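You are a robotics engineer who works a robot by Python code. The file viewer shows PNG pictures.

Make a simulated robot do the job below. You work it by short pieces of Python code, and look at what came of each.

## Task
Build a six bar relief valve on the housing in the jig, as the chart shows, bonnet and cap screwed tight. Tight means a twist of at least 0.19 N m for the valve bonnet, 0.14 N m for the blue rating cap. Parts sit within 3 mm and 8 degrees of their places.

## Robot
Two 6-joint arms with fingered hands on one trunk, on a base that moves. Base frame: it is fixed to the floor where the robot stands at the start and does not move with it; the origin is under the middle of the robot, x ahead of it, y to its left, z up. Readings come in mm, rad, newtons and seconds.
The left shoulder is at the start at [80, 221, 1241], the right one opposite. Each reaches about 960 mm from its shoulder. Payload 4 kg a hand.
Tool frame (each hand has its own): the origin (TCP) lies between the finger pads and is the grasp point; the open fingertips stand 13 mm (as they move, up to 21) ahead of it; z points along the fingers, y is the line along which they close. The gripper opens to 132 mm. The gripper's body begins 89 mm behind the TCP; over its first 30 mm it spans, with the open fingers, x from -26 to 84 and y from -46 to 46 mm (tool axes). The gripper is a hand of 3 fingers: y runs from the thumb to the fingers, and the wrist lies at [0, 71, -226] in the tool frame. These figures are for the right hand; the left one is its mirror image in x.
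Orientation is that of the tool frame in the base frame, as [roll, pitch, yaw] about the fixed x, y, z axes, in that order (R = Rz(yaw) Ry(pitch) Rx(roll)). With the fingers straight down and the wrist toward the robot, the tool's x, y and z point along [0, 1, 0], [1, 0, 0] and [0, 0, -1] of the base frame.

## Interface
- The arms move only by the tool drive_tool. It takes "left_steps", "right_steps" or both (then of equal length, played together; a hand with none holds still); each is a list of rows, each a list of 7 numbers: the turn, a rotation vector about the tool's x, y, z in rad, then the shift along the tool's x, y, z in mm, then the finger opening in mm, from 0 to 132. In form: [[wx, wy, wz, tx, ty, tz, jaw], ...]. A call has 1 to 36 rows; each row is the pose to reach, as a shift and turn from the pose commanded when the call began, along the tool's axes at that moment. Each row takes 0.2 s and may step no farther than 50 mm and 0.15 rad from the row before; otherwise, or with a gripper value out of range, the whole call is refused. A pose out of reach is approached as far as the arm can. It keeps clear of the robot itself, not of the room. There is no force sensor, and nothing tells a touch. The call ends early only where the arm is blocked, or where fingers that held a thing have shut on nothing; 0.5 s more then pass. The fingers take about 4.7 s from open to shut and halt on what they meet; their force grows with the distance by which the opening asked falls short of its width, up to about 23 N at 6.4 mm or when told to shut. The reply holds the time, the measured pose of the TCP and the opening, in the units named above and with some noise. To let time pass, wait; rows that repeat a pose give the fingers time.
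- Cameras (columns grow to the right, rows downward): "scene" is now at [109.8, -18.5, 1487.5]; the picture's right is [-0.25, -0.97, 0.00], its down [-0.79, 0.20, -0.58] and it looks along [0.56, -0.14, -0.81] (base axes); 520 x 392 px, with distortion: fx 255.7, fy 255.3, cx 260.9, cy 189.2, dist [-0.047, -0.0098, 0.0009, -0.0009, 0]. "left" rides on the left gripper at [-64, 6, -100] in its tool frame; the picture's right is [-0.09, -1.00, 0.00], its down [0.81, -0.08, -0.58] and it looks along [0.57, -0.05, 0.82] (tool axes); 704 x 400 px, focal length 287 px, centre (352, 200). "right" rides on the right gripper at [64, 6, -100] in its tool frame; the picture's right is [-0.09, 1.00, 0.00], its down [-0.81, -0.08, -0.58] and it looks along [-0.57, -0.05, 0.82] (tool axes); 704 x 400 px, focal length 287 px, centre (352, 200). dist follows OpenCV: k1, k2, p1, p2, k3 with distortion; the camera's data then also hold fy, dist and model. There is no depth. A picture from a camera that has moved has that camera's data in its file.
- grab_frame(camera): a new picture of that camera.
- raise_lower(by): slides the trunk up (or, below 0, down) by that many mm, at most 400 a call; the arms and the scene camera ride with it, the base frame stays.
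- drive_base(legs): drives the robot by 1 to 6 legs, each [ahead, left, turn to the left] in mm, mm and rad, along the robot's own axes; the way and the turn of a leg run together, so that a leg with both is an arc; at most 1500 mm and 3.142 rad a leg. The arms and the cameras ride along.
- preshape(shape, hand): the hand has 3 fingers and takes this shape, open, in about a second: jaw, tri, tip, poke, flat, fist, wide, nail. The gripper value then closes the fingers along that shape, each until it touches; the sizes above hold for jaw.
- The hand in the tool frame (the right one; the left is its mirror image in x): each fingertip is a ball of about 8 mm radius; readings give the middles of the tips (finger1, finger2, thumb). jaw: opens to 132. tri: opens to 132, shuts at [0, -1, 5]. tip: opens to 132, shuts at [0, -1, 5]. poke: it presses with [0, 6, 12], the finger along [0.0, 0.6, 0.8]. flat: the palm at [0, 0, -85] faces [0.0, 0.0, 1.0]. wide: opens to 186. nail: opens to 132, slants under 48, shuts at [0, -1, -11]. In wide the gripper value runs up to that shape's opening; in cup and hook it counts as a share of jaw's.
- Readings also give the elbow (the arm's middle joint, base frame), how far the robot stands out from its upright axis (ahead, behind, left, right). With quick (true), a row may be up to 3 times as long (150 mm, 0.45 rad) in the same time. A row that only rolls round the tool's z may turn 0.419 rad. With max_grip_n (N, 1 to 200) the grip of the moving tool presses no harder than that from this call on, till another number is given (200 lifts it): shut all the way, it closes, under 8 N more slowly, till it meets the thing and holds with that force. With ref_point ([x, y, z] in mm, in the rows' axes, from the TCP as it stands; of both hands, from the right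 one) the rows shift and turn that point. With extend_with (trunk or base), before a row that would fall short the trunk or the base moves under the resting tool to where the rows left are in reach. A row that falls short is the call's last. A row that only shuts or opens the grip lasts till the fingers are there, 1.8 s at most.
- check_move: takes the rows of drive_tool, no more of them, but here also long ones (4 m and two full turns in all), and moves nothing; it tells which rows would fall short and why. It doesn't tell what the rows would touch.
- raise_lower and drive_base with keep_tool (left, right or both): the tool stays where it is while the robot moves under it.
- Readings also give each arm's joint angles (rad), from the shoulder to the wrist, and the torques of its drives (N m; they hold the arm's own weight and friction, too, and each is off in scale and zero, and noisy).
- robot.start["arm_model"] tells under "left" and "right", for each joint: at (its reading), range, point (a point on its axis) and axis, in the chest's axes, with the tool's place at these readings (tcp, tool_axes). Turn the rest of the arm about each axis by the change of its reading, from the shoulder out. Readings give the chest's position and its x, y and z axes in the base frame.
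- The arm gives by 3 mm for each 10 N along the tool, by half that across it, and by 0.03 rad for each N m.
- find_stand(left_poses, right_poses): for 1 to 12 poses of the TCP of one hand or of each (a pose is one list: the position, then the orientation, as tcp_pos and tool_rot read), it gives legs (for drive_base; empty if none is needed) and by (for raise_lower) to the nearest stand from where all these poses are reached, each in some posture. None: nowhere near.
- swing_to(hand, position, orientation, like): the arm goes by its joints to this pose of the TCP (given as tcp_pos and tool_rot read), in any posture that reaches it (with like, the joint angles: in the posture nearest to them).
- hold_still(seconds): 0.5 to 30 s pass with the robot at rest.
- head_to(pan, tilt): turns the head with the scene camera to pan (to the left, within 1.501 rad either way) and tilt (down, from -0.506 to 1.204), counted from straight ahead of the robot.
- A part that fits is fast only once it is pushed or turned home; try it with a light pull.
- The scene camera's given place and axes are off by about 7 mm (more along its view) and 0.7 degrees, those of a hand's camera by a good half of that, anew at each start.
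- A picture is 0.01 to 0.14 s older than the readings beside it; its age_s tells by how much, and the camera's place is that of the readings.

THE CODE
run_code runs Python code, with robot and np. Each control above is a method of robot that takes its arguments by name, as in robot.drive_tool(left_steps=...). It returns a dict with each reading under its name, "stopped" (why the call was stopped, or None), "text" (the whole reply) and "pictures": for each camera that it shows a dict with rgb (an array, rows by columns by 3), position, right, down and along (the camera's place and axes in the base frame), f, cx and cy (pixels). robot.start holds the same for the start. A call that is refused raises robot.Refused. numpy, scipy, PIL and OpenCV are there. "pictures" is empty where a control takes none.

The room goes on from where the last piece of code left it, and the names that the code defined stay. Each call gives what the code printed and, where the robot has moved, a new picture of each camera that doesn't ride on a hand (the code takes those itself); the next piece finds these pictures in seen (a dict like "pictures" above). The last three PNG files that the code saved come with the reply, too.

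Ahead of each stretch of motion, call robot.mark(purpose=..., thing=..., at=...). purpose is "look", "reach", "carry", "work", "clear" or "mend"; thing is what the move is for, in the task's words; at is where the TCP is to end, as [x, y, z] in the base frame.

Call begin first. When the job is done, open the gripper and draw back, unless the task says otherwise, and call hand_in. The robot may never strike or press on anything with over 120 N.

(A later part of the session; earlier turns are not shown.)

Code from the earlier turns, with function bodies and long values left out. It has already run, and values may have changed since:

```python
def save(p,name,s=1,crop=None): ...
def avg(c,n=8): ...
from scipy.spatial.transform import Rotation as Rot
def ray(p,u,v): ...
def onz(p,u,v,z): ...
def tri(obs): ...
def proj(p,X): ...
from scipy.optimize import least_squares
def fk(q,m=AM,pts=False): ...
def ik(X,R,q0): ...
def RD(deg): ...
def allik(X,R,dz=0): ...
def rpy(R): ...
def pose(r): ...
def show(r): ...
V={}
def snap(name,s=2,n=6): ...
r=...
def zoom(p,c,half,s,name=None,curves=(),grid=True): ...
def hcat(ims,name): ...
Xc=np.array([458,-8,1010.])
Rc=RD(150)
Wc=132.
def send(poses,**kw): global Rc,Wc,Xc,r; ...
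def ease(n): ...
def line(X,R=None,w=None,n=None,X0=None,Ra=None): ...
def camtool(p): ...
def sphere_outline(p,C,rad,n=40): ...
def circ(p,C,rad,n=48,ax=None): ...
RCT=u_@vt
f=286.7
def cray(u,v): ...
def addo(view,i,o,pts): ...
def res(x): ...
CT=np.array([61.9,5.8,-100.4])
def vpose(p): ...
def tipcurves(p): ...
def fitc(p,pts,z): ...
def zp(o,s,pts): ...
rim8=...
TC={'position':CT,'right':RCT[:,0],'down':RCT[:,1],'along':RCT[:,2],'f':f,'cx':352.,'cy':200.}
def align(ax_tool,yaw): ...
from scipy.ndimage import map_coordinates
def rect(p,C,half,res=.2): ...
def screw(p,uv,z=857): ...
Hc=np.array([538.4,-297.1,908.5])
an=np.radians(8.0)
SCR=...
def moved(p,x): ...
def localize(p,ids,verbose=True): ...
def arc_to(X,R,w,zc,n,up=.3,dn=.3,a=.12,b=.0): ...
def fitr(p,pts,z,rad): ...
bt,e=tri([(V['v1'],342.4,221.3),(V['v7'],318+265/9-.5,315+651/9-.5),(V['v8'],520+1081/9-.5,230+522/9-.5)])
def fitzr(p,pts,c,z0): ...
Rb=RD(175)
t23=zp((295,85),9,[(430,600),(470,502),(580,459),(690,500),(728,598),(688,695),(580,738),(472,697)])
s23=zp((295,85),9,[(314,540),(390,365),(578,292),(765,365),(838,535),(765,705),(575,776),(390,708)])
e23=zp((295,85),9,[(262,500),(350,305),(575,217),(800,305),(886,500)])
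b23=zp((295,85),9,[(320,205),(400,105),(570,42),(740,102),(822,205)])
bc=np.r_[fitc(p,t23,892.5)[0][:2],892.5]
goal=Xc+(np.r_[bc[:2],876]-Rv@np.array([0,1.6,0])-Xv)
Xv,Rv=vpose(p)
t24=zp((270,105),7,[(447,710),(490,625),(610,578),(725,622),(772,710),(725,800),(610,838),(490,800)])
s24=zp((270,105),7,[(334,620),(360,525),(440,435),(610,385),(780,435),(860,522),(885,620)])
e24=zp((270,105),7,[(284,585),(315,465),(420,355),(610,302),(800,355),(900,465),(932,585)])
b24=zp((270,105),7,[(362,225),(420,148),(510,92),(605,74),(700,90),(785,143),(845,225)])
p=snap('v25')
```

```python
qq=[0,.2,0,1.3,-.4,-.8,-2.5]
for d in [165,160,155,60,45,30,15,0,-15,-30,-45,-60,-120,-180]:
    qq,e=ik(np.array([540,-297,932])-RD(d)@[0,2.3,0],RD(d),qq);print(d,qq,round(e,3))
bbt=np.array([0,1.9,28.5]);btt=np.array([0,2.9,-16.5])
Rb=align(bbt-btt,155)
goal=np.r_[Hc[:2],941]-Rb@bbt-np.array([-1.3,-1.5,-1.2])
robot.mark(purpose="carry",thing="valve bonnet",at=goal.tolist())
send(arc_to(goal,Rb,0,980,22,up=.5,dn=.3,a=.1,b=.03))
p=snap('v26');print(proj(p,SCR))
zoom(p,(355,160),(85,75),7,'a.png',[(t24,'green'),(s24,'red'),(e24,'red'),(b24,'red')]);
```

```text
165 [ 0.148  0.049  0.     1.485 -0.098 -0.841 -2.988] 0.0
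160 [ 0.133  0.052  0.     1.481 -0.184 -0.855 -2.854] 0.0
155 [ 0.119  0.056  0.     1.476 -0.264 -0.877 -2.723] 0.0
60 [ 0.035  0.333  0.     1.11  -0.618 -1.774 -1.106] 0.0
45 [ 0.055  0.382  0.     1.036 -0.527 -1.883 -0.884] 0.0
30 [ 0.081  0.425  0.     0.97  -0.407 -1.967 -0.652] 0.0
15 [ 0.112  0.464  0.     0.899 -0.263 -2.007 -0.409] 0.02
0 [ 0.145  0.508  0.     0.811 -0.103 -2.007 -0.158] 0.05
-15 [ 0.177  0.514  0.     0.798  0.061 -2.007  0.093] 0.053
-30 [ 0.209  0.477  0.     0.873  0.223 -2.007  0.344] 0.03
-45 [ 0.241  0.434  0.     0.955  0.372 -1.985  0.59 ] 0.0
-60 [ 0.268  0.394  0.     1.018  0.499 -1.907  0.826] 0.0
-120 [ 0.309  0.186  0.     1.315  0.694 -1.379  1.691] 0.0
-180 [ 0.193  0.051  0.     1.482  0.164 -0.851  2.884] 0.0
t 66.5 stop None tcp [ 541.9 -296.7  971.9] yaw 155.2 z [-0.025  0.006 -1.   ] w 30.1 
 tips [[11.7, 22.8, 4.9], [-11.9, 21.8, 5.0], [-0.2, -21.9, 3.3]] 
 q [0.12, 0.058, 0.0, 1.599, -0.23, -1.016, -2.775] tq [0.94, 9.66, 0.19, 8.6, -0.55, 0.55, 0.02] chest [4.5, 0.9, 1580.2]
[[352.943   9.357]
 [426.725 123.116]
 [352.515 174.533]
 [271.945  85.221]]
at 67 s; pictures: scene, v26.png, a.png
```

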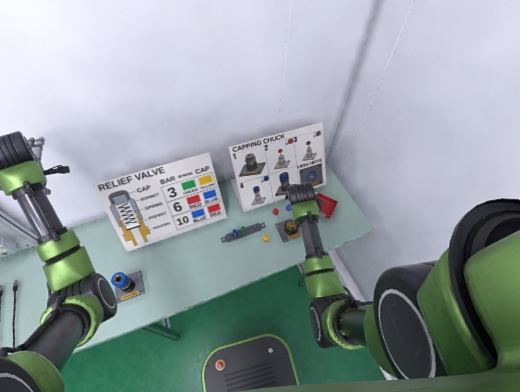

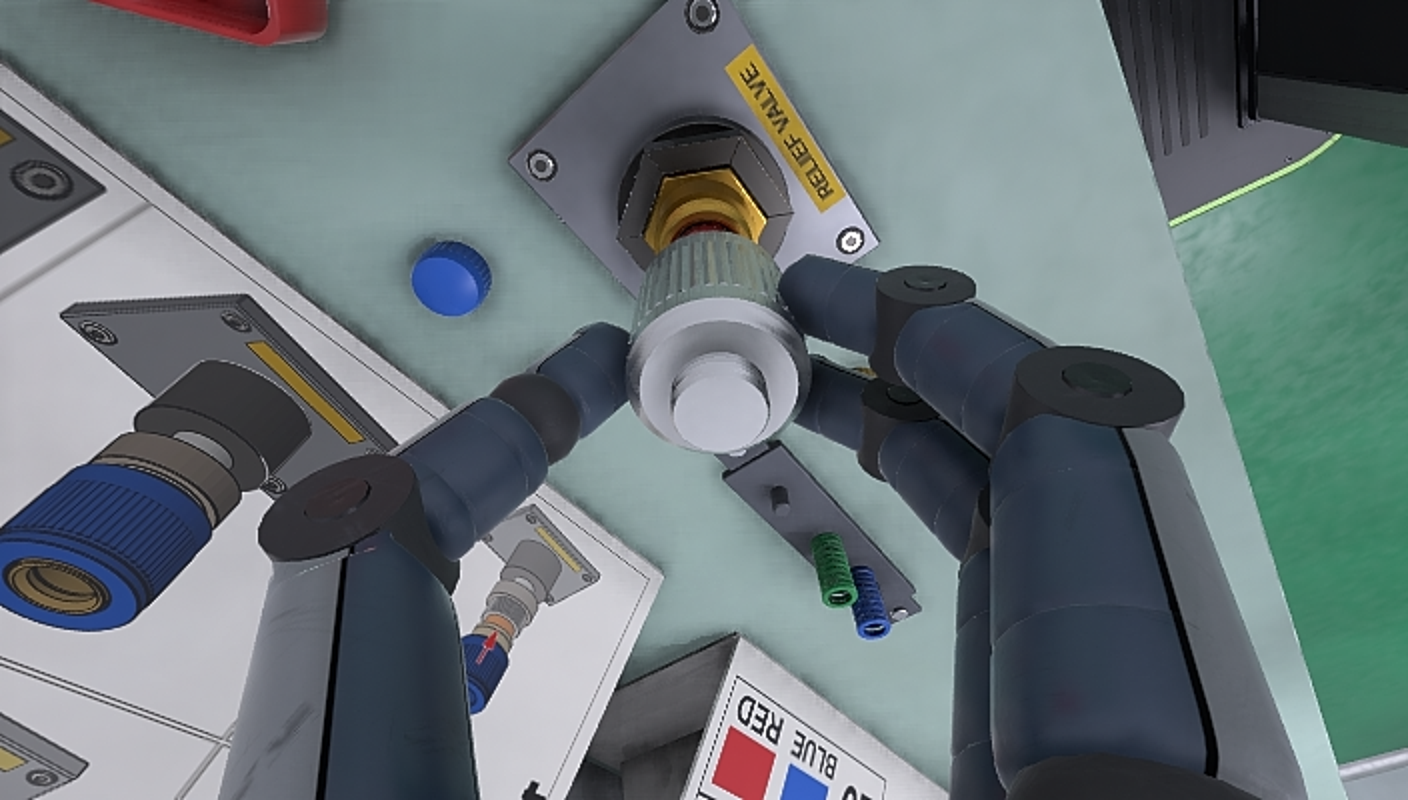

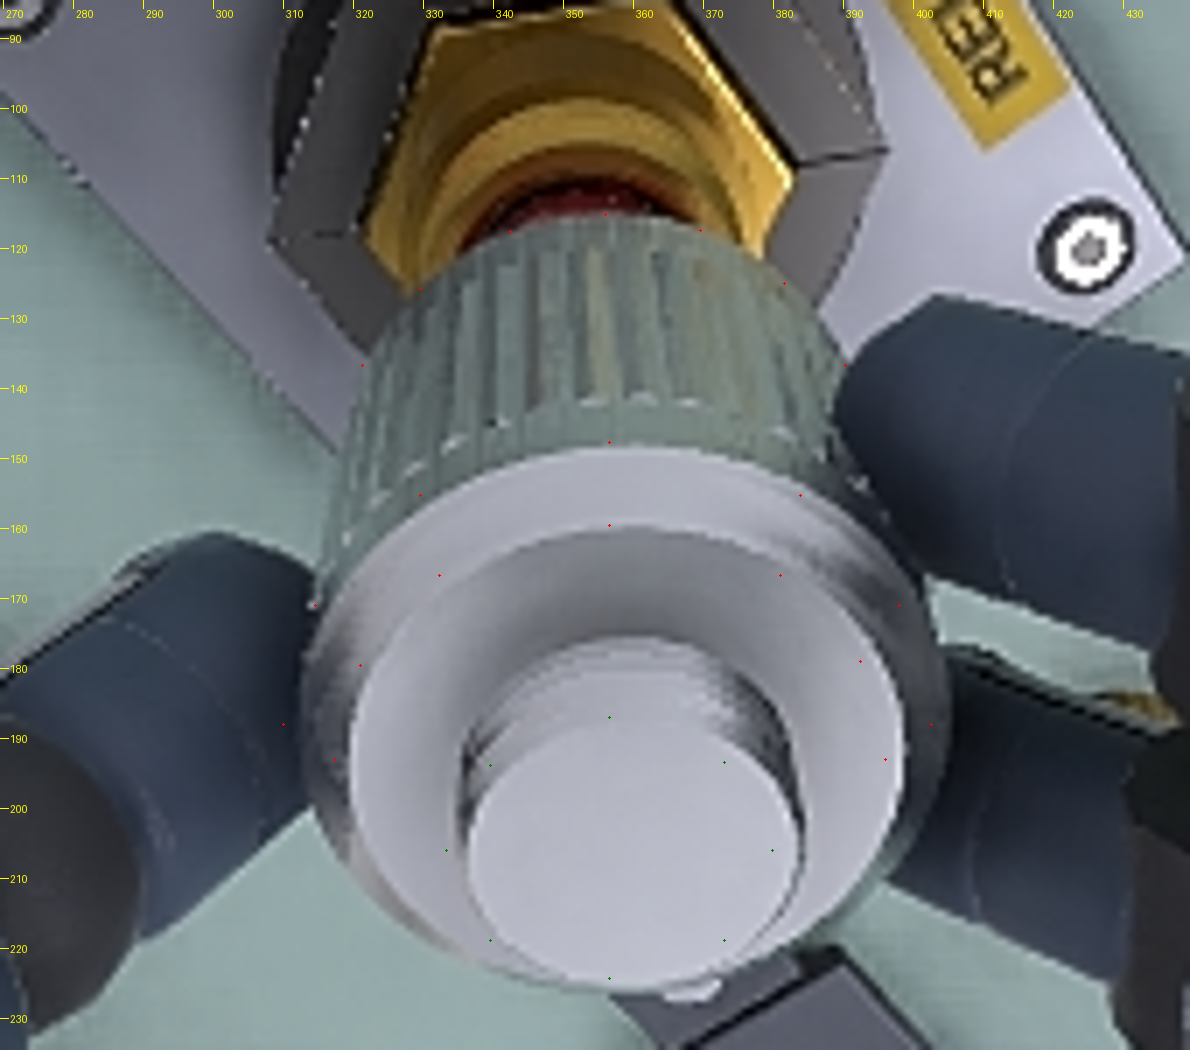

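```python
p=V['v26'];q=localize(p,[0,1,3]);Xv,Rv=vpose(q)
t26=zp((270,85),7,[(468,855),(512,768),(632,720),(750,764),(797,850),(750,942),(632,981),(512,943)])
s26=zp((270,85),7,[(351,760),(377,665),(460,573),(630,526),(800,575),(880,662),(905,755)])
b26=zp((270,85),7,[(365,365),(422,288),(512,232),(610,213),(702,230),(787,283),(838,350)])
print(fitc(TC,t26,-16.5),fitc(TC,s26,-8.5),fitr(TC,b26,28.5,18.2))
btt=np.array([-.15,2.8,-16.5]);bbt=np.array([0.1,1.95,28.5])
print(Xv-Xc,Xv+Rv@bbt-Hc,Rv@(bbt-btt)/45)
CH=np.array(r['chest position']);CA=np.array(r['chest axes']).T
for dx in (0,15,25,35,45,55,65):
    o=[]
    for z in (926,936,948,958):
        Rr=align(bbt-btt,-10) if z<940 else RD(-10)
        qq,e=ik(np.array([540+dx,-297,z])-Rr@[0,2.3,0],Rr,[.15,.5,0,.8,0,-1.9,0]);o.append((round(float(qq[3]),2),round(float(qq[5]),3),round(float(e),3)))
    print(dx,o)
```

```text
loc [-0.591  1.825 -1.498] [-0.93  -1.066  5.853] res px [ 0.135  0.783  0.786 -1.918 -0.835  0.87 ]
(array([-0.342,  2.837,  8.454]), np.float64(0.14205138900852887)) (array([-0.439,  2.732, 15.24 ]), np.float64(0.09639915360411422)) [ 0.214  1.944 28.5  ]
[-2.14  -0.943 -2.97 ] [-1.058  0.302 30.738] [-0.01  -0.009 -1.   ]
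0 [(0.84, -2.007, 0.027), (0.84, -2.007, 0.068), (0.73, -2.007, 0.117), (0.63, -2.007, 0.154)]
15 [(0.78, -1.991, 0.0), (0.79, -2.007, 0.026), (0.7, -2.007, 0.071), (0.64, -2.007, 0.107)]
25 [(0.69, -1.956, 0.0), (0.76, -2.002, 0.0), (0.69, -2.007, 0.04), (0.64, -2.007, 0.076)]
35 [(0.59, -1.912, 0.0), (0.67, -1.965, 0.0), (0.68, -2.007, 0.008), (0.64, -2.007, 0.044)]
45 [(0.45, -1.846, 0.0), (0.56, -1.915, 0.0), (0.6, -1.972, 0.0), (0.64, -2.007, 0.011)]
55 [(0.21, -1.721, 0.009), (0.4, -1.836, 0.0), (0.47, -1.907, 0.0), (0.57, -1.972, 0.0)]
65 [(0.21, -1.706, 0.036), (0.21, -1.734, 0.017), (0.21, -1.775, 0.008), (0.4, -1.892, 0.0)]
at 67 s; pictures: none, as the robot has not moved
```

```python
def screw(p,uv,z=857):
    G=p['rgb'].astype(float).mean(2);C=onz(p,*uv,z)
    def ring(c,rad):
        q=circ(p,[c[0],c[1],z],rad,32);return map_coordinates(G,[q[:,1],q[:,0]],order=1,mode='nearest')
    def sc(c):
        a=ring(c,1.2)+ring(c,1.6);b=ring(c,2.4)+ring(c,2.8)
        return -np.mean(np.tanh(2.0*np.log(b/a)))
    c=C[:2]
    for st in (.55,.15,.04):
        g=np.arange(-4,5)*st;c=min(([c[0]+a,c[1]+b] for a in g for b in g),key=sc)
    return proj(p,[c[0],c[1],z])[0]
for k in ('v9','v15','v22'):localize(V[k],[0,1,3])
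p=V['v26'];q=localize(p,[0,1,3]);Xv,Rv=vpose(q)
btt=np.array([-.25,2.85,-16.5]);bbt=np.array([0.1,1.95,28.5])
print(Xv-Xc,Xv+Rv@bbt-Hc,Rv@(bbt-btt)/45)
zoom(p,(350,75),(100,75),6,'a.png',[(circ(q,s,1.9,16),'red') for s in SCR]+[(circ(q,Hc,13.5),'green'),(circ(q,Hc-[0,0,8.5],14.5),'red')]);
```

```text
loc [ 0.059  0.114 -0.177] [-0.013 -0.074 -0.04 ] res px [ 0.045 -0.045 -0.048 -0.001  0.     0.057]
loc [-1.31  -1.848  1.319] [-0.237  0.053 -0.502] res px [ 0.011 -0.179 -0.039  0.098  0.002  0.098]
loc [-0.44   0.047  0.419] [-0.032  0.007  0.355] res px [-0.046 -0.054 -0.017 -0.021  0.083  0.089]
loc [-0.297  1.932  0.935] [ 0.596  0.173 -0.514] res px [ 0.    -0.052 -0.028  0.207  0.061 -0.081]
[-1.626 -0.863 -0.49 ] [-0.573  0.441 33.222] [-0.011 -0.01  -1.   ]
at 67 s; pictures: a.png
```

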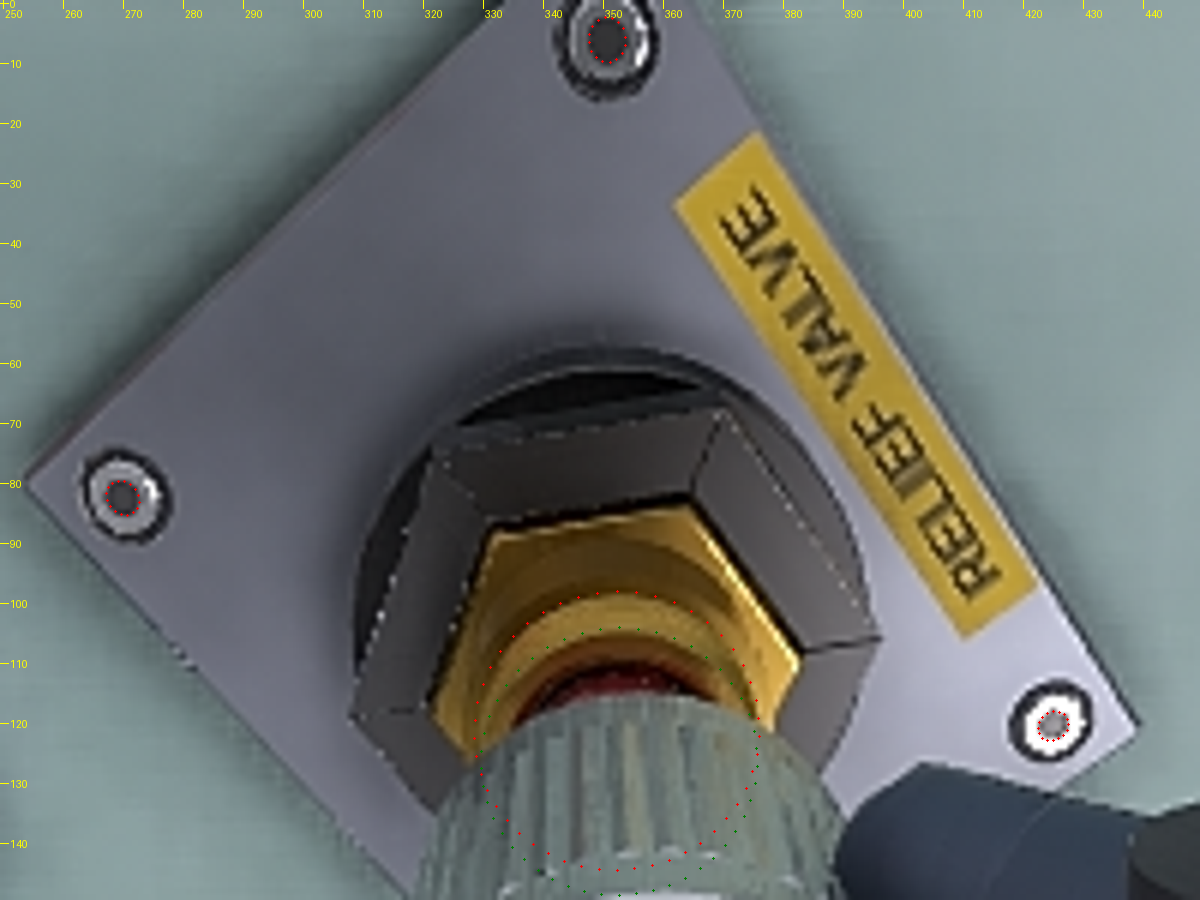

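```python
def state(name,ids=(0,1,3),b=None,t=None):
    global p,q,Xv,Rv
    b=bbt if b is None else b;t=btt if t is None else t
    p=snap(name);q=localize(p,list(ids));Xv,Rv=vpose(q)
    print('off',Xv-Xc,'rot err',Rot.from_matrix(Rv@Rc.T).as_rotvec(),'bottom',Xv+Rv@b-Hc,'axis',Rv@(b-t)/np.linalg.norm(b-t))
ax=Rv@(bbt-btt);ax/=np.linalg.norm(ax);dR=Rot.from_rotvec(np.cross(ax,[0,0,-1])).as_matrix()
goal=Xc+(Hc+[0,0,2.5]-(Xv+dR@Rv@bbt))
robot.mark(purpose="carry",thing="valve bonnet",at=goal.tolist())
z0=Xc[2];send([(np.r_[goal[:2],z0+(goal[2]-z0)*s],dR@Rc,0) for s in ease(9)])
state('v27')
zoom(p,(355,160),(85,75),7,'a.png',[(t26,'green'),(s26,'red'),(b26,'red'),(circ(q,Hc+[0,0,2.5],18.2),'blue')]);
```

```text
t 68.6 stop None tcp [ 543.  -297.7  940.4] yaw 154.9 z [-0.012  0.021 -1.   ] w 30.1 
 tips [[11.7, 22.8, 4.9], [-11.9, 21.8, 5.0], [-0.2, -21.9, 3.3]] 
 q [0.129, 0.059, 0.0, 1.508, -0.23, -0.92, -2.747] tq [1.44, 10.01, 0.11, 8.24, -0.51, 0.63, 0.06] chest [4.5, 0.9, 1580.2]
loc [-0.025  0.505  1.109] [ 0.268  0.082 -0.127] res px [-0.049 -0.04   0.03   0.112  0.038 -0.031]
off [-1.73  -0.719 -0.315] rot err [ 0.002  0.005 -0.003] bottom [-0.082  0.325  2.68 ] axis [ 0.     0.006 -1.   ]
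at 69 s; pictures: scene, v27.png, a.png
```

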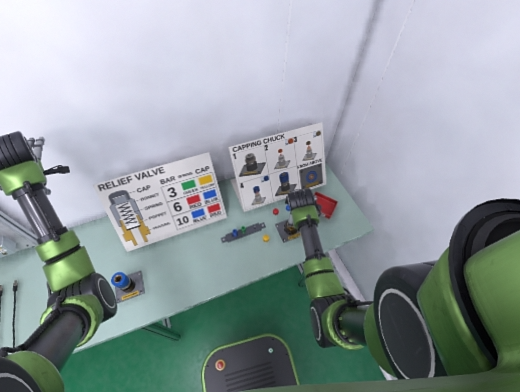

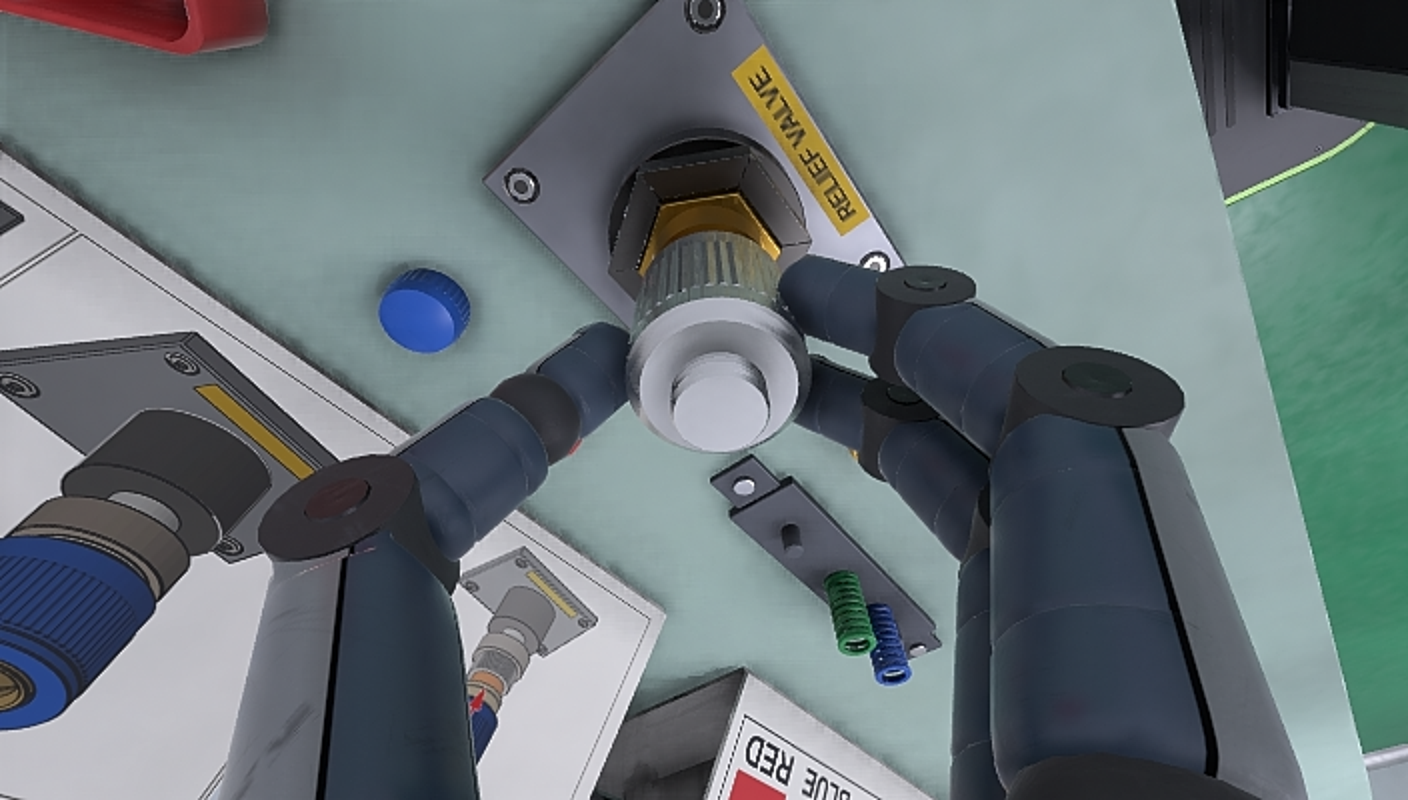

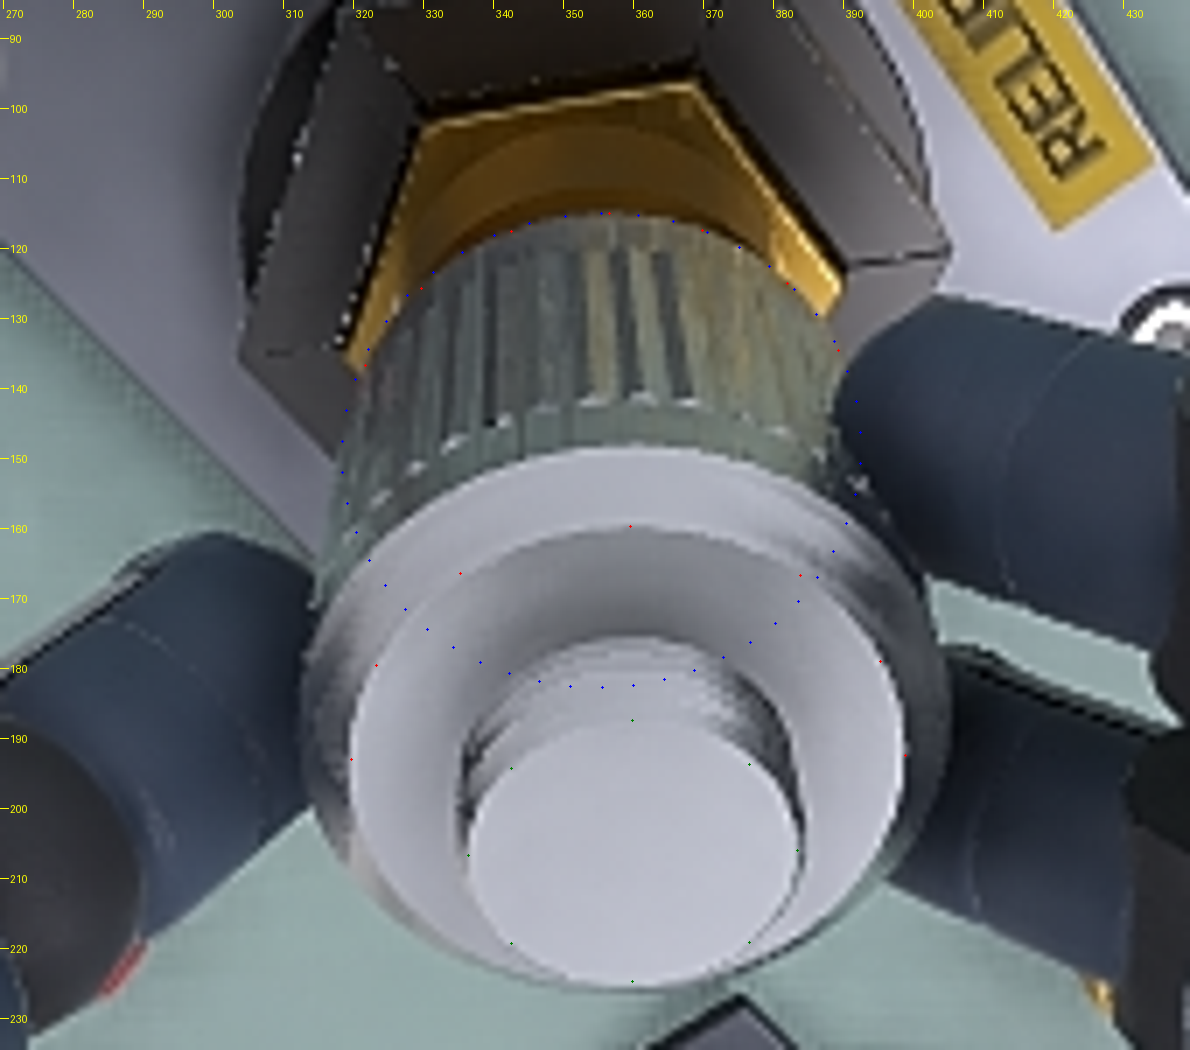

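```python
def label_pts(q,C):
    I=q['rgb'].astype(float);Y=I[...,0]-I[...,2];out=[]
    for i in range(4):
        a,b=C[i],C[(i+1)%4];L=np.linalg.norm(b-a);t=(b-a)/L;n=np.array([t[1],-t[0],0])
        if n@(a-C.mean(0))<0:n=-n
        for s in np.arange(2,L-1.5,2.):
            d=np.linspace(-1.2,3.2,45);P=a+s*t+np.outer(d-1,n);uv=proj(q,P)
            if uv[:,1].min()<1 or uv[:,1].max()>398:continue
            y=map_coordinates(Y,[uv[:,1],uv[:,0]],order=1)
            if y[-3:].mean()>5 or y.max()<60 or y[-3:].mean()<-24:continue
            h=(y.max()+y[-3:].mean())/2;k=np.where(y>h)[0][-1]
            if k>=44:continue
            fr=(y[k]-h)/(y[k]-y[k+1]);out.append((i,uv[k]+fr*(uv[k+1]-uv[k])))
    return out
def lab(x):
    return np.array([[Hc[0]+a*np.cos(an)-b*np.sin(an),Hc[1]+a*np.sin(an)+b*np.cos(an),x[4]] for a,b in [(x[0],x[2]),(x[0],x[3]),(x[1],x[3]),(x[1],x[2])]])
def lres(q,C,pts):
    U=proj(q,C);o=[]
    for i,uv in pts:
        a,b=U[i],U[(i+1)%4];t=(b-a)/np.linalg.norm(b-a);o.append(t[0]*(uv-a)[1]-t[1]*(uv-a)[0])
    return np.array(o)
QS=[localize(V['v8'],[0,1,2,3],False)]+[localize(V[k],[0,1,3],False) for k in('v9','v15','v22','v26')]
c0=np.array([onz(QS[0],*uv,857) for uv in zp((150,10),6,[(324,135),(890,320),(876,417),(324,248)])])-Hc
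print(np.c_[c0[:,0]*np.cos(an)+c0[:,1]*np.sin(an),-c0[:,0]*np.sin(an)+c0[:,1]*np.cos(an)])
cc=np.c_[c0[:,0]*np.cos(an)+c0[:,1]*np.sin(an),-c0[:,0]*np.sin(an)+c0[:,1]*np.cos(an)]
x=np.array([cc[0,0],cc[2,0],cc[0,1],cc[1,1],857])
for it in range(2):
    PT=[label_pts(k,lab(x)) for k in QS]
    s=least_squares(lambda x:np.concatenate([lres(k,lab(x),pt) for k,pt in zip(QS,PT)]),x,loss='soft_l1',f_scale=.3);x=s.x
print(x,s.fun.std(),[len(a) for a in PT]);LAB=lab(x)
localize0=localize
def localize(p,ids,verbose=True):
    q=localize0(p,ids,False)
    for it in range(2):
        obs=np.array([screw(q,proj(q,SCR[i])[0],857.6) for i in ids]);pt=label_pts(q,LAB)
        def fn(x):
            m=moved(p,x)
            return np.r_[(proj(m,SCR[ids])-obs).ravel()/.15,x[:3]/2.0,x[3:]/.001,lres(m,LAB,pt)/.5]
        s=least_squares(fn,np.zeros(6),x_scale=[1,1,1,.001,.001,.001],loss='soft_l1');q=moved(p,s.x)
    if verbose:print('loc',s.x[:3],s.x[3:]*1000,'res px',s.fun[:2*len(ids)]*.15,len(pt),(s.fun[2*len(ids)+6:]*.5).std() if pt else '')
    return q
for ids in ([0,1,3],[0,3],[3]):
    q=localize(V['v27'],ids);Xv,Rv=vpose(q);print(Xv+Rv@bbt-Hc)
```

```text
[[-43.58  -30.006]
 [-43.281  30.062]
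 [-32.814  30.423]
 [-32.525 -29.943]]
[-43.492 -32.589 -29.964  29.957 857.019] 0.10434344038742333 [66, 66, 66, 66, 66]
loc [-0.018  0.518  1.281] [ 0.201  0.206 -0.542] res px [-0.054 -0.057  0.007  0.007  0.084 -0.059] 66 0.10167704778083497
[-0.067  0.318  2.845]
loc [-0.022  0.523  1.259] [ 0.183  0.194 -0.575] res px [-0.047 -0.05   0.072 -0.059] 66 0.1020530702577139
[-0.067  0.319  2.821]
loc [-0.043  0.56   1.244] [ 0.158  0.165 -0.833] res px [ 0.023 -0.085] 66 0.09266206087688561
[-0.071  0.346  2.806]
at 69 s; pictures: none, as the robot has not moved
```

```python
goal=Xc+[0,-.2,-8.5]
robot.mark(purpose="carry",thing="valve bonnet",at=goal.tolist())
send(line(goal,n=5))
state('v28',(0,3))
zoom(p,(355,160),(85,75),7,'a.png',[(t26,'green'),(s26,'red'),(b26,'red')]);
```

```text
t 69.9 stop None tcp [ 543.  -298.   932.1] yaw 154.9 z [-0.01  0.02 -1.  ] w 30.0 
 tips [[11.7, 22.8, 4.9], [-11.9, 21.8, 5.0], [-0.2, -21.9, 3.3]] 
 q [0.127, 0.061, 0.0, 1.48, -0.236, -0.895, -2.738] tq [2.42, 9.53, 0.18, 7.86, -0.61, 0.69, -0.13] chest [4.3, 1.3, 1580.3]
loc [-2.325  1.462  1.527] [ 0.206  0.222 -1.387] res px [ 0.089 -0.195  0.073 -0.029] 66 0.11034067093904702
off [-1.497  0.045  0.34 ] rot err [ 0.     0.004 -0.004] bottom [ 0.175  0.846 -5.169] axis [ 0.001  0.004 -1.   ]
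at 70 s; pictures: scene, v28.png, a.png
```

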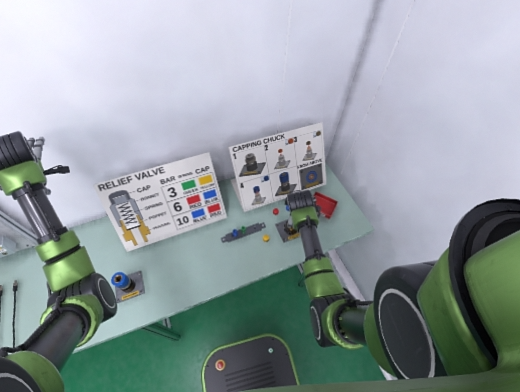

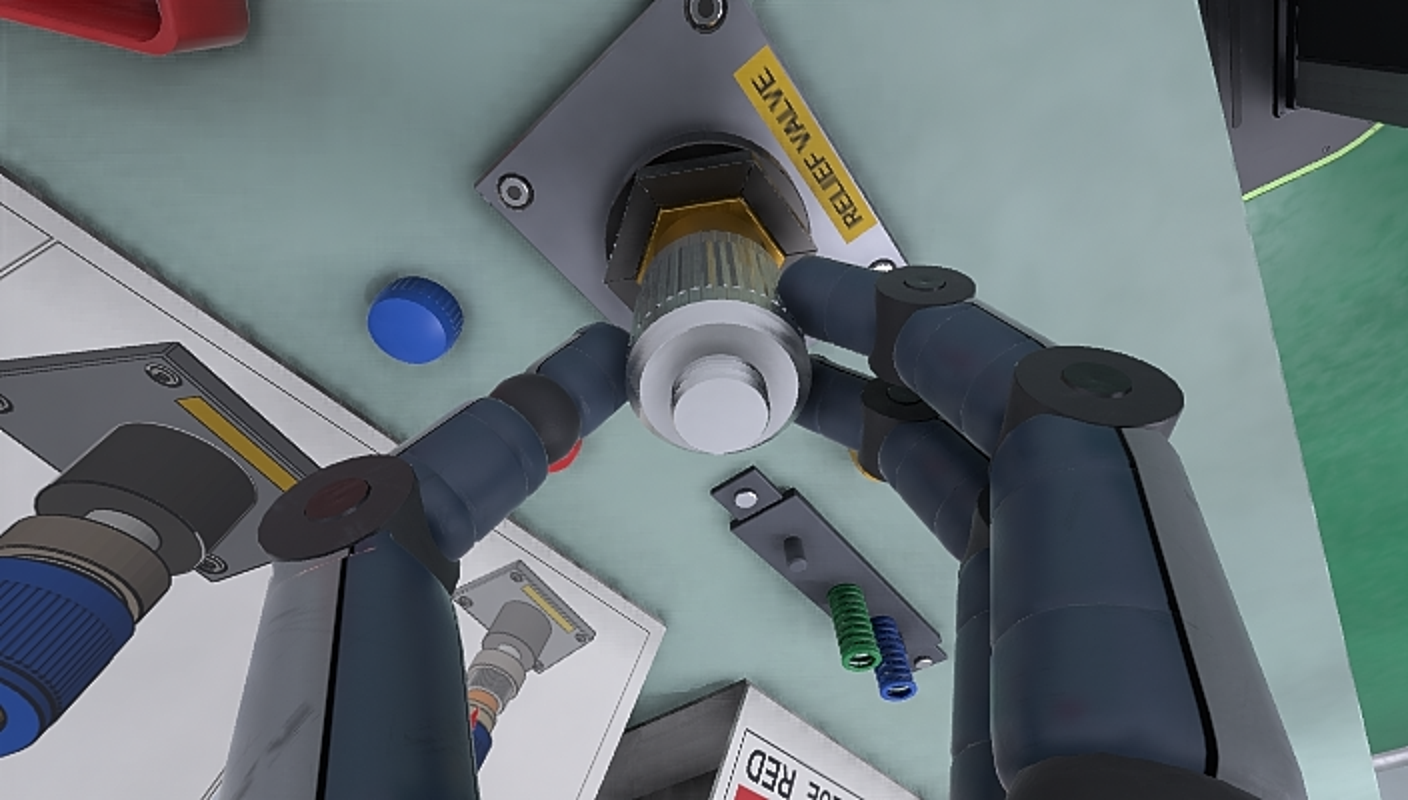

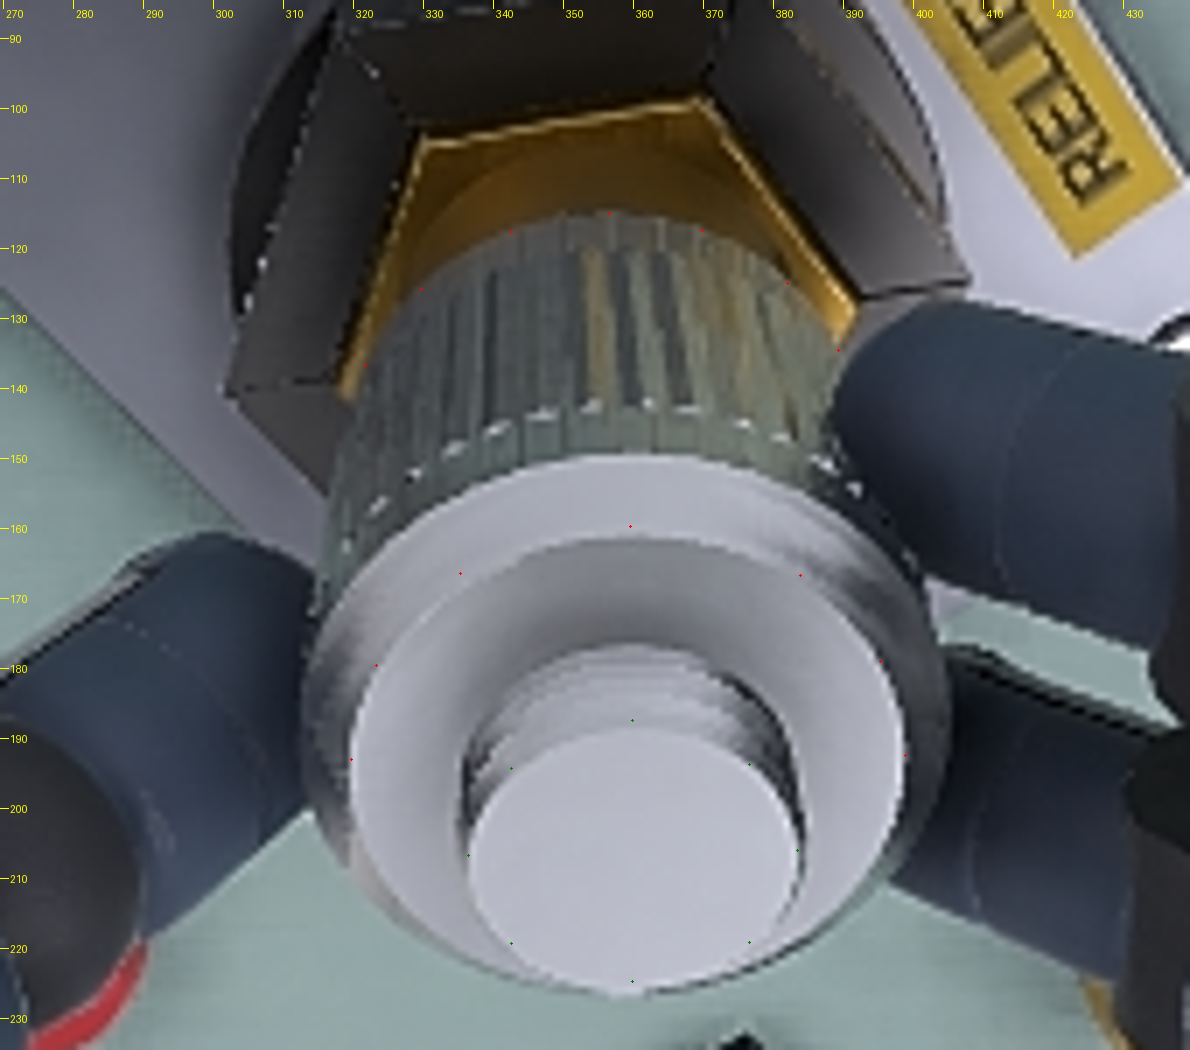

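```python
goal=Xc+[-.2,-.7,-2.5]
robot.mark(purpose="work",thing="valve bonnet",at=goal.tolist())
send(line(goal,n=3))
state('v29',(0,3))
zoom(p,(355,160),(85,75),7,'a.png',[(t26,'green'),(s26,'red'),(b26,'red')]);
```

```text
t 70.8 stop None tcp [ 541.5 -297.2  931.7] yaw 154.9 z [-0.01  0.02 -1.  ] w 30.1 
 tips [[11.7, 22.8, 4.9], [-11.9, 21.8, 5.0], [-0.2, -21.9, 3.3]] 
 q [0.131, 0.063, 0.0, 1.475, -0.234, -0.89, -2.74] tq [2.77, 7.76, -0.13, 5.73, -0.82, 0.41, -0.34] chest [3.0, 1.3, 1580.5]
loc [ 0.22  -0.062  2.948] [ 0.171  0.173 -0.256] res px [-0.028 -0.201  0.133 -0.012] 66 0.10001968783789045
off [-1.199  0.409  2.24 ] rot err [ 0.     0.005 -0.005] bottom [ 0.251  0.512 -5.766] axis [ 0.     0.004 -1.   ]
at 71 s; pictures: scene, v29.png, a.png
```

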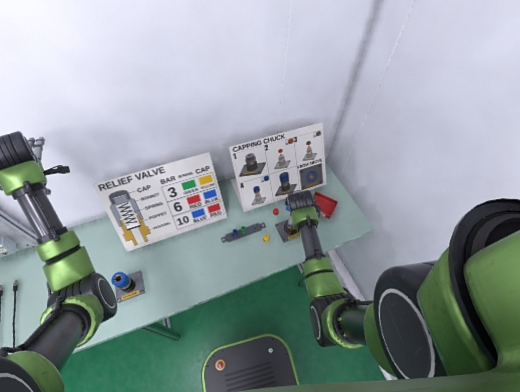

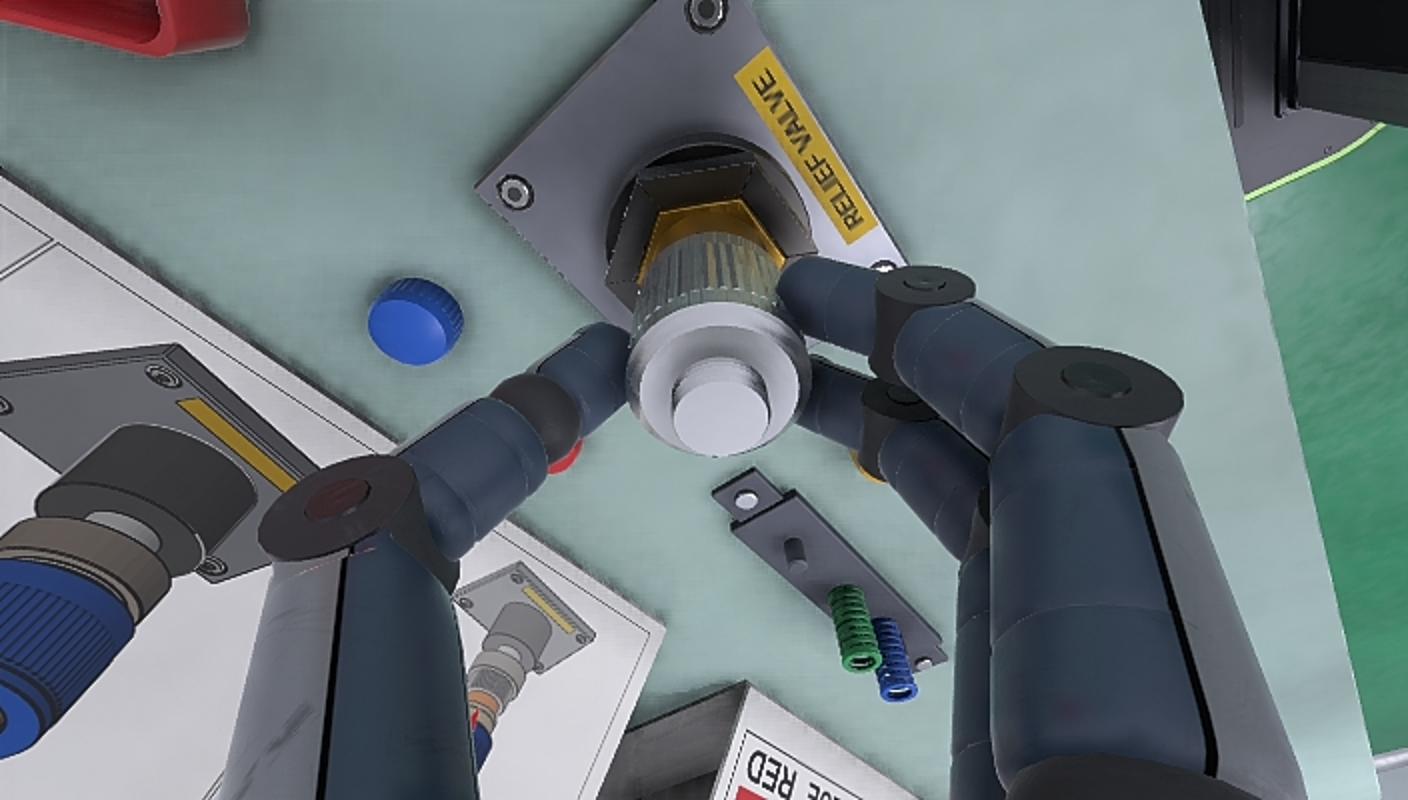

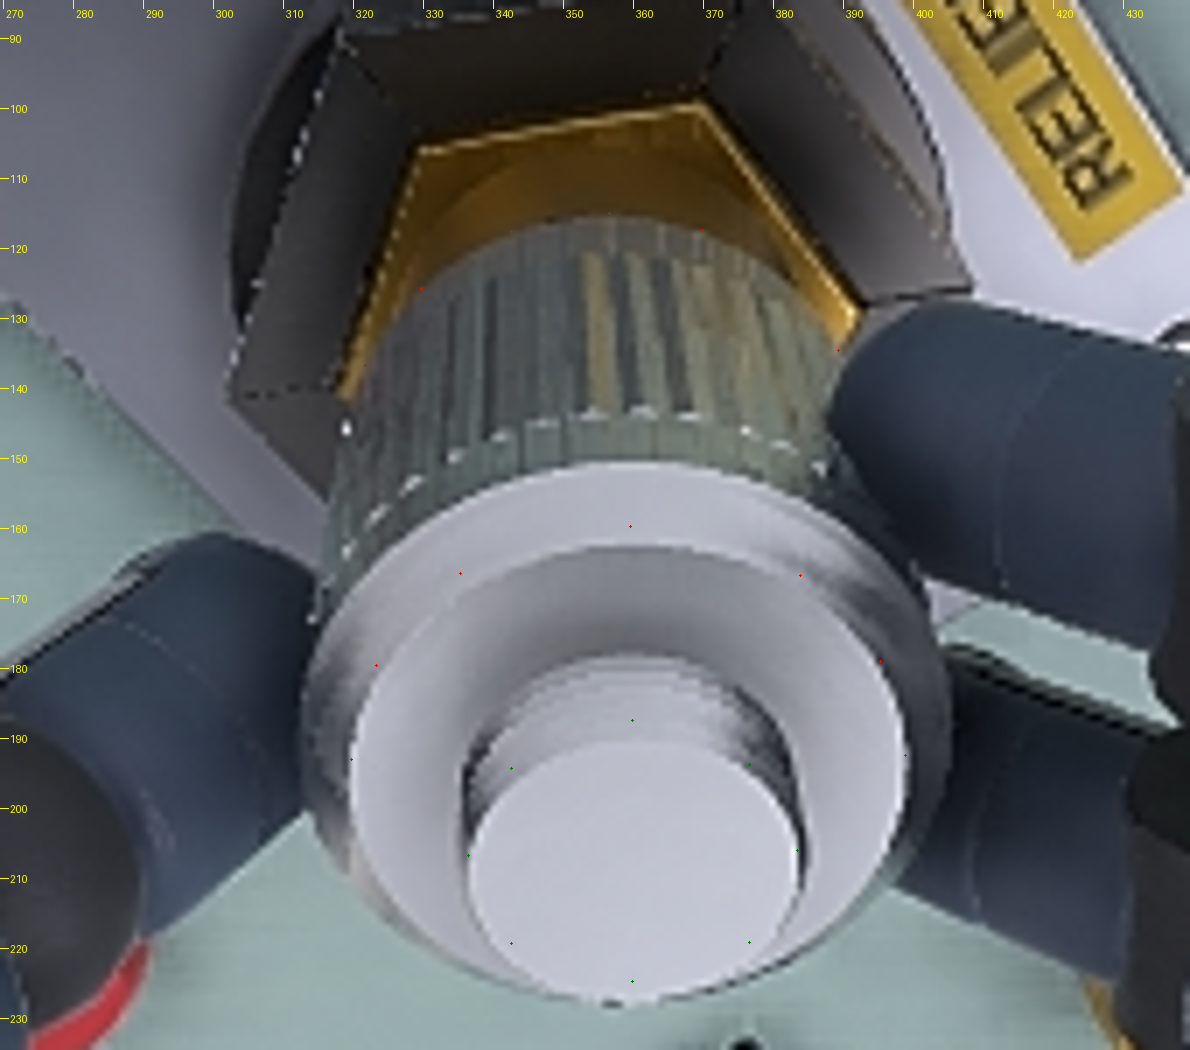

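```python
RCT0=RCT.copy();CT0=CT.copy()
def setcal(dy,dx=0):
    global RCT,CT,TC
    D=Rot.from_rotvec([dx,-dy,0]).as_matrix();RCT=D@RCT0;piv=np.array([0,0,5.]);CT=piv+D@(CT0-piv)
    TC={'position':CT,'right':RCT[:,0],'down':RCT[:,1],'along':RCT[:,2],'f':f,'cx':352.,'cy':200.}
def fix(p):
    R=np.c_[p['right'],p['down'],p['along']]@RCT0.T;X=p['position']-R@CT0;q=dict(p);A=R@RCT
    q['position']=X+R@CT;q['right'],q['down'],q['along']=A.T;return q
rim15=zp((310,100),8,[(230,510),(262,410),(350,335),(462,309),(580,335),(672,412),(703,510),(680,605),(610,680),(258,615),(330,690)])
t29=zp((270,85),7,[(467,876),(512,788),(632,740),(750,784),(798,870),(750,962),(632,1002),(512,964)])
s29=zp((270,85),7,[(350,778),(377,682),(460,590),(630,544),(800,592),(880,680),(906,773)])
for dy in (0,.006,.012,.018):
    setcal(dy);print('dy',dy,CT)
    q8=localize(fix(V['v8']),[0,1,2,3]);q15=localize(fix(V['v15']),[0,1,3]);q29=localize(fix(V['v29']),[0,3])
    print(' rim8',fitc(q8,rim8,908.5)[0]-[*Hc[:2],0],'rim15',fitc(q15,rim15,908.5)[0]-[*Hc[:2],0])
    Xv,Rv=vpose(q29);zt=(Xv+Rv@[0,0,-17.1])[2]
    print(' bonnet top',zt,fitc(q29,t29,zt)[0]-[*Hc[:2],0],fitc(q29,s29,zt-8)[0]-[*Hc[:2],0],'off',Xv-Xc)
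```

```text
dy 0 [  61.9    5.8 -100.4]
loc [0.381 1.579 1.083] [ 0.355 -0.225  0.364] res px [ 0.053 -0.043 -0.044 -0.083 -0.006  0.225  0.072  0.085] 66 0.07934745168269886
loc [-1.347 -1.881  1.362] [-0.013 -0.085 -0.667] res px [ 0.009 -0.08  -0.061  0.07   0.036  0.083] 66 0.08075901517815502
loc [ 0.22  -0.062  2.948] [ 0.171  0.173 -0.256] res px [-0.028 -0.201  0.133 -0.012] 66 0.10001965350504186
 rim8 [ 0.064  0.291 13.663] rim15 [ 0.015  0.112 13.204]
 bonnet top 948.2790390771618 [0.759 1.213 8.555] [ 0.703  1.201 15.285] off [-1.199  0.409  2.24 ]
dy 0.006 [  62.531    5.8   -100.027]
loc [-0.044  1.251  1.137] [0.066 0.224 0.799] res px [-0.064 -0.029  0.022 -0.058  0.071  0.034  0.149 -0.018] 66 0.0754744104794469
loc [-1.583 -2.059  1.385] [ 0.136  0.203 -0.59 ] res px [-0.051 -0.035 -0.015  0.111  0.08  -0.017] 66 0.08090718068107011
loc [ 0.05  -0.424  3.003] [ 0.122  0.152 -0.096] res px [-0.058 -0.144  0.116 -0.004] 66 0.09823825079416731
 rim8 [-0.133  0.112 13.679] rim15 [-0.21  -0.019 13.224]
 bonnet top 948.332083462474 [0.529 0.741 8.575] [ 0.469  0.724 15.278] off [-1.375  0.047  2.293]
dy 0.012 [ 63.16   5.8  -99.65]
loc [-0.405  0.914  1.054] [-0.218  0.755  1.077] res px [-0.246 -0.036  0.113 -0.007  0.177 -0.103  0.223 -0.094] 66 0.08908858551438215
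loc [-1.826 -2.262  1.455] [ 0.295  0.539 -0.69 ] res px [-0.145 -0.054  0.027  0.117  0.14  -0.146] 66 0.08060013551525277
loc [-0.133 -0.775  3.049] [ 0.061  0.116 -0.081] res px [-0.05  -0.095  0.074 -0.003] 66 0.09841550772359646
 rim8 [-0.374 -0.051 13.683] rim15 [-0.418 -0.172 13.25 ]
 bonnet top 948.3755596157284 [0.296 0.273 8.595] [ 0.231  0.251 15.271] off [-1.556 -0.31   2.337]
dy 0.018 [ 63.787   5.8   -99.269]
loc [-0.785  0.58   1.041] [-0.344  1.211  1.18 ] res px [-0.435 -0.047  0.178  0.015  0.309 -0.254  0.261 -0.164] 66 0.1092193737991062
loc [-2.094 -2.447  1.556] [ 0.36   0.71  -0.668] res px [-0.223 -0.072  0.042  0.116  0.196 -0.298] 66 0.08390743016256667
loc [-0.315 -1.132  3.151] [-0.019  0.046  0.035] res px [-0.042 -0.083  0.051  0.021] 66 0.10520653289505237
 rim8 [-0.587 -0.222 13.694] rim15 [-0.615 -0.297 13.28 ]
 bonnet top 948.4748590278583 [ 0.06  -0.198  8.615] [-0.01  -0.226 15.264] off [-1.737 -0.671  2.436]
at 71 s; pictures: none, as the robot has not moved
```

```python
setcal(.008)
def vis_ids(q):
    uv=proj(q,SCR);return [i for i,(u,v) in enumerate(uv) if v>3 and ((u<345 and v<150) or v<122)]
def state(name,ids=None):
    global p,q,Xv,Rv
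    p=fix(snap(name));ids=vis_ids(p) if ids is None else list(ids);q=localize(p,ids);Xv,Rv=vpose(q);V[name]['Xc']=Xc.copy();V[name]['Rc']=Rc.copy()
    print(ids,'off',Xv-Xc,'rot err',Rot.from_matrix(Rv@Rc.T).as_rotvec(),'grip centre',Xv+Rv@[0,2.5,5]-Hc,'z',Rv[:,2])
def trap(n,k=3):
    v=np.minimum(1,np.minimum(np.arange(1,n+1),np.arange(n,0,-1))/(k+.0));return np.cumsum(v)/v.sum()
def turn(deg,A,dz=0,w=None,step=.145,X0=None):
    X0=Xc if X0 is None else X0;w=Wc if w is None else w
    n=int(np.ceil(abs(np.radians(deg))/step))+2;out=[]
    for s in trap(n):
        Rz=Rot.from_euler('z',deg*s,degrees=True).as_matrix();a=np.r_[A[:2],0]
        out.append((a+Rz@(X0-a)+[0,0,dz*s],Rz@Rc,w))
    return out
X0=Xc+[.4,1.1,.6];AX=X0+Rc@[0,2.5,5];print(AX-Hc)
robot.mark(purpose="work",thing="valve bonnet",at=X0.tolist())
send(turn(-55,AX,0,X0=X0))
state('v30')
zoom(p,(355,160),(85,75),7,'a.png',[(t29,'green'),(s29,'red'),(b26,'red')]);
```

```text
[ 1.751  1.053 16.087]
t 73.1 stop None tcp [ 542.2 -298.9  932.4] yaw 100.1 z [ 0.011  0.02  -1.   ] w 30.1 
 tips [[12.2, 21.7, 4.6], [-12.1, 21.4, 4.8], [-0.2, -21.9, 3.3]] 
 q [0.03, 0.182, 0.0, 1.33, -0.674, -1.382, -1.682] tq [1.38, 8.98, 0.17, 5.42, -0.66, -0.37, -0.11] chest [3.4, 0.4, 1579.7]
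loc [-0.101 -1.277  0.883] [-0.012  0.025 -0.223] res px [-0.013  0.014  0.02   0.032] 66 0.06962109505610982
[0, 1] off [-1.741 -0.646  1.308] rot err [0.001 0.    0.001] grip centre [ 0.006  0.414 17.399] z [ 0.01  0.02 -1.  ]
at 73 s; pictures: scene, v30.png, a.png
```

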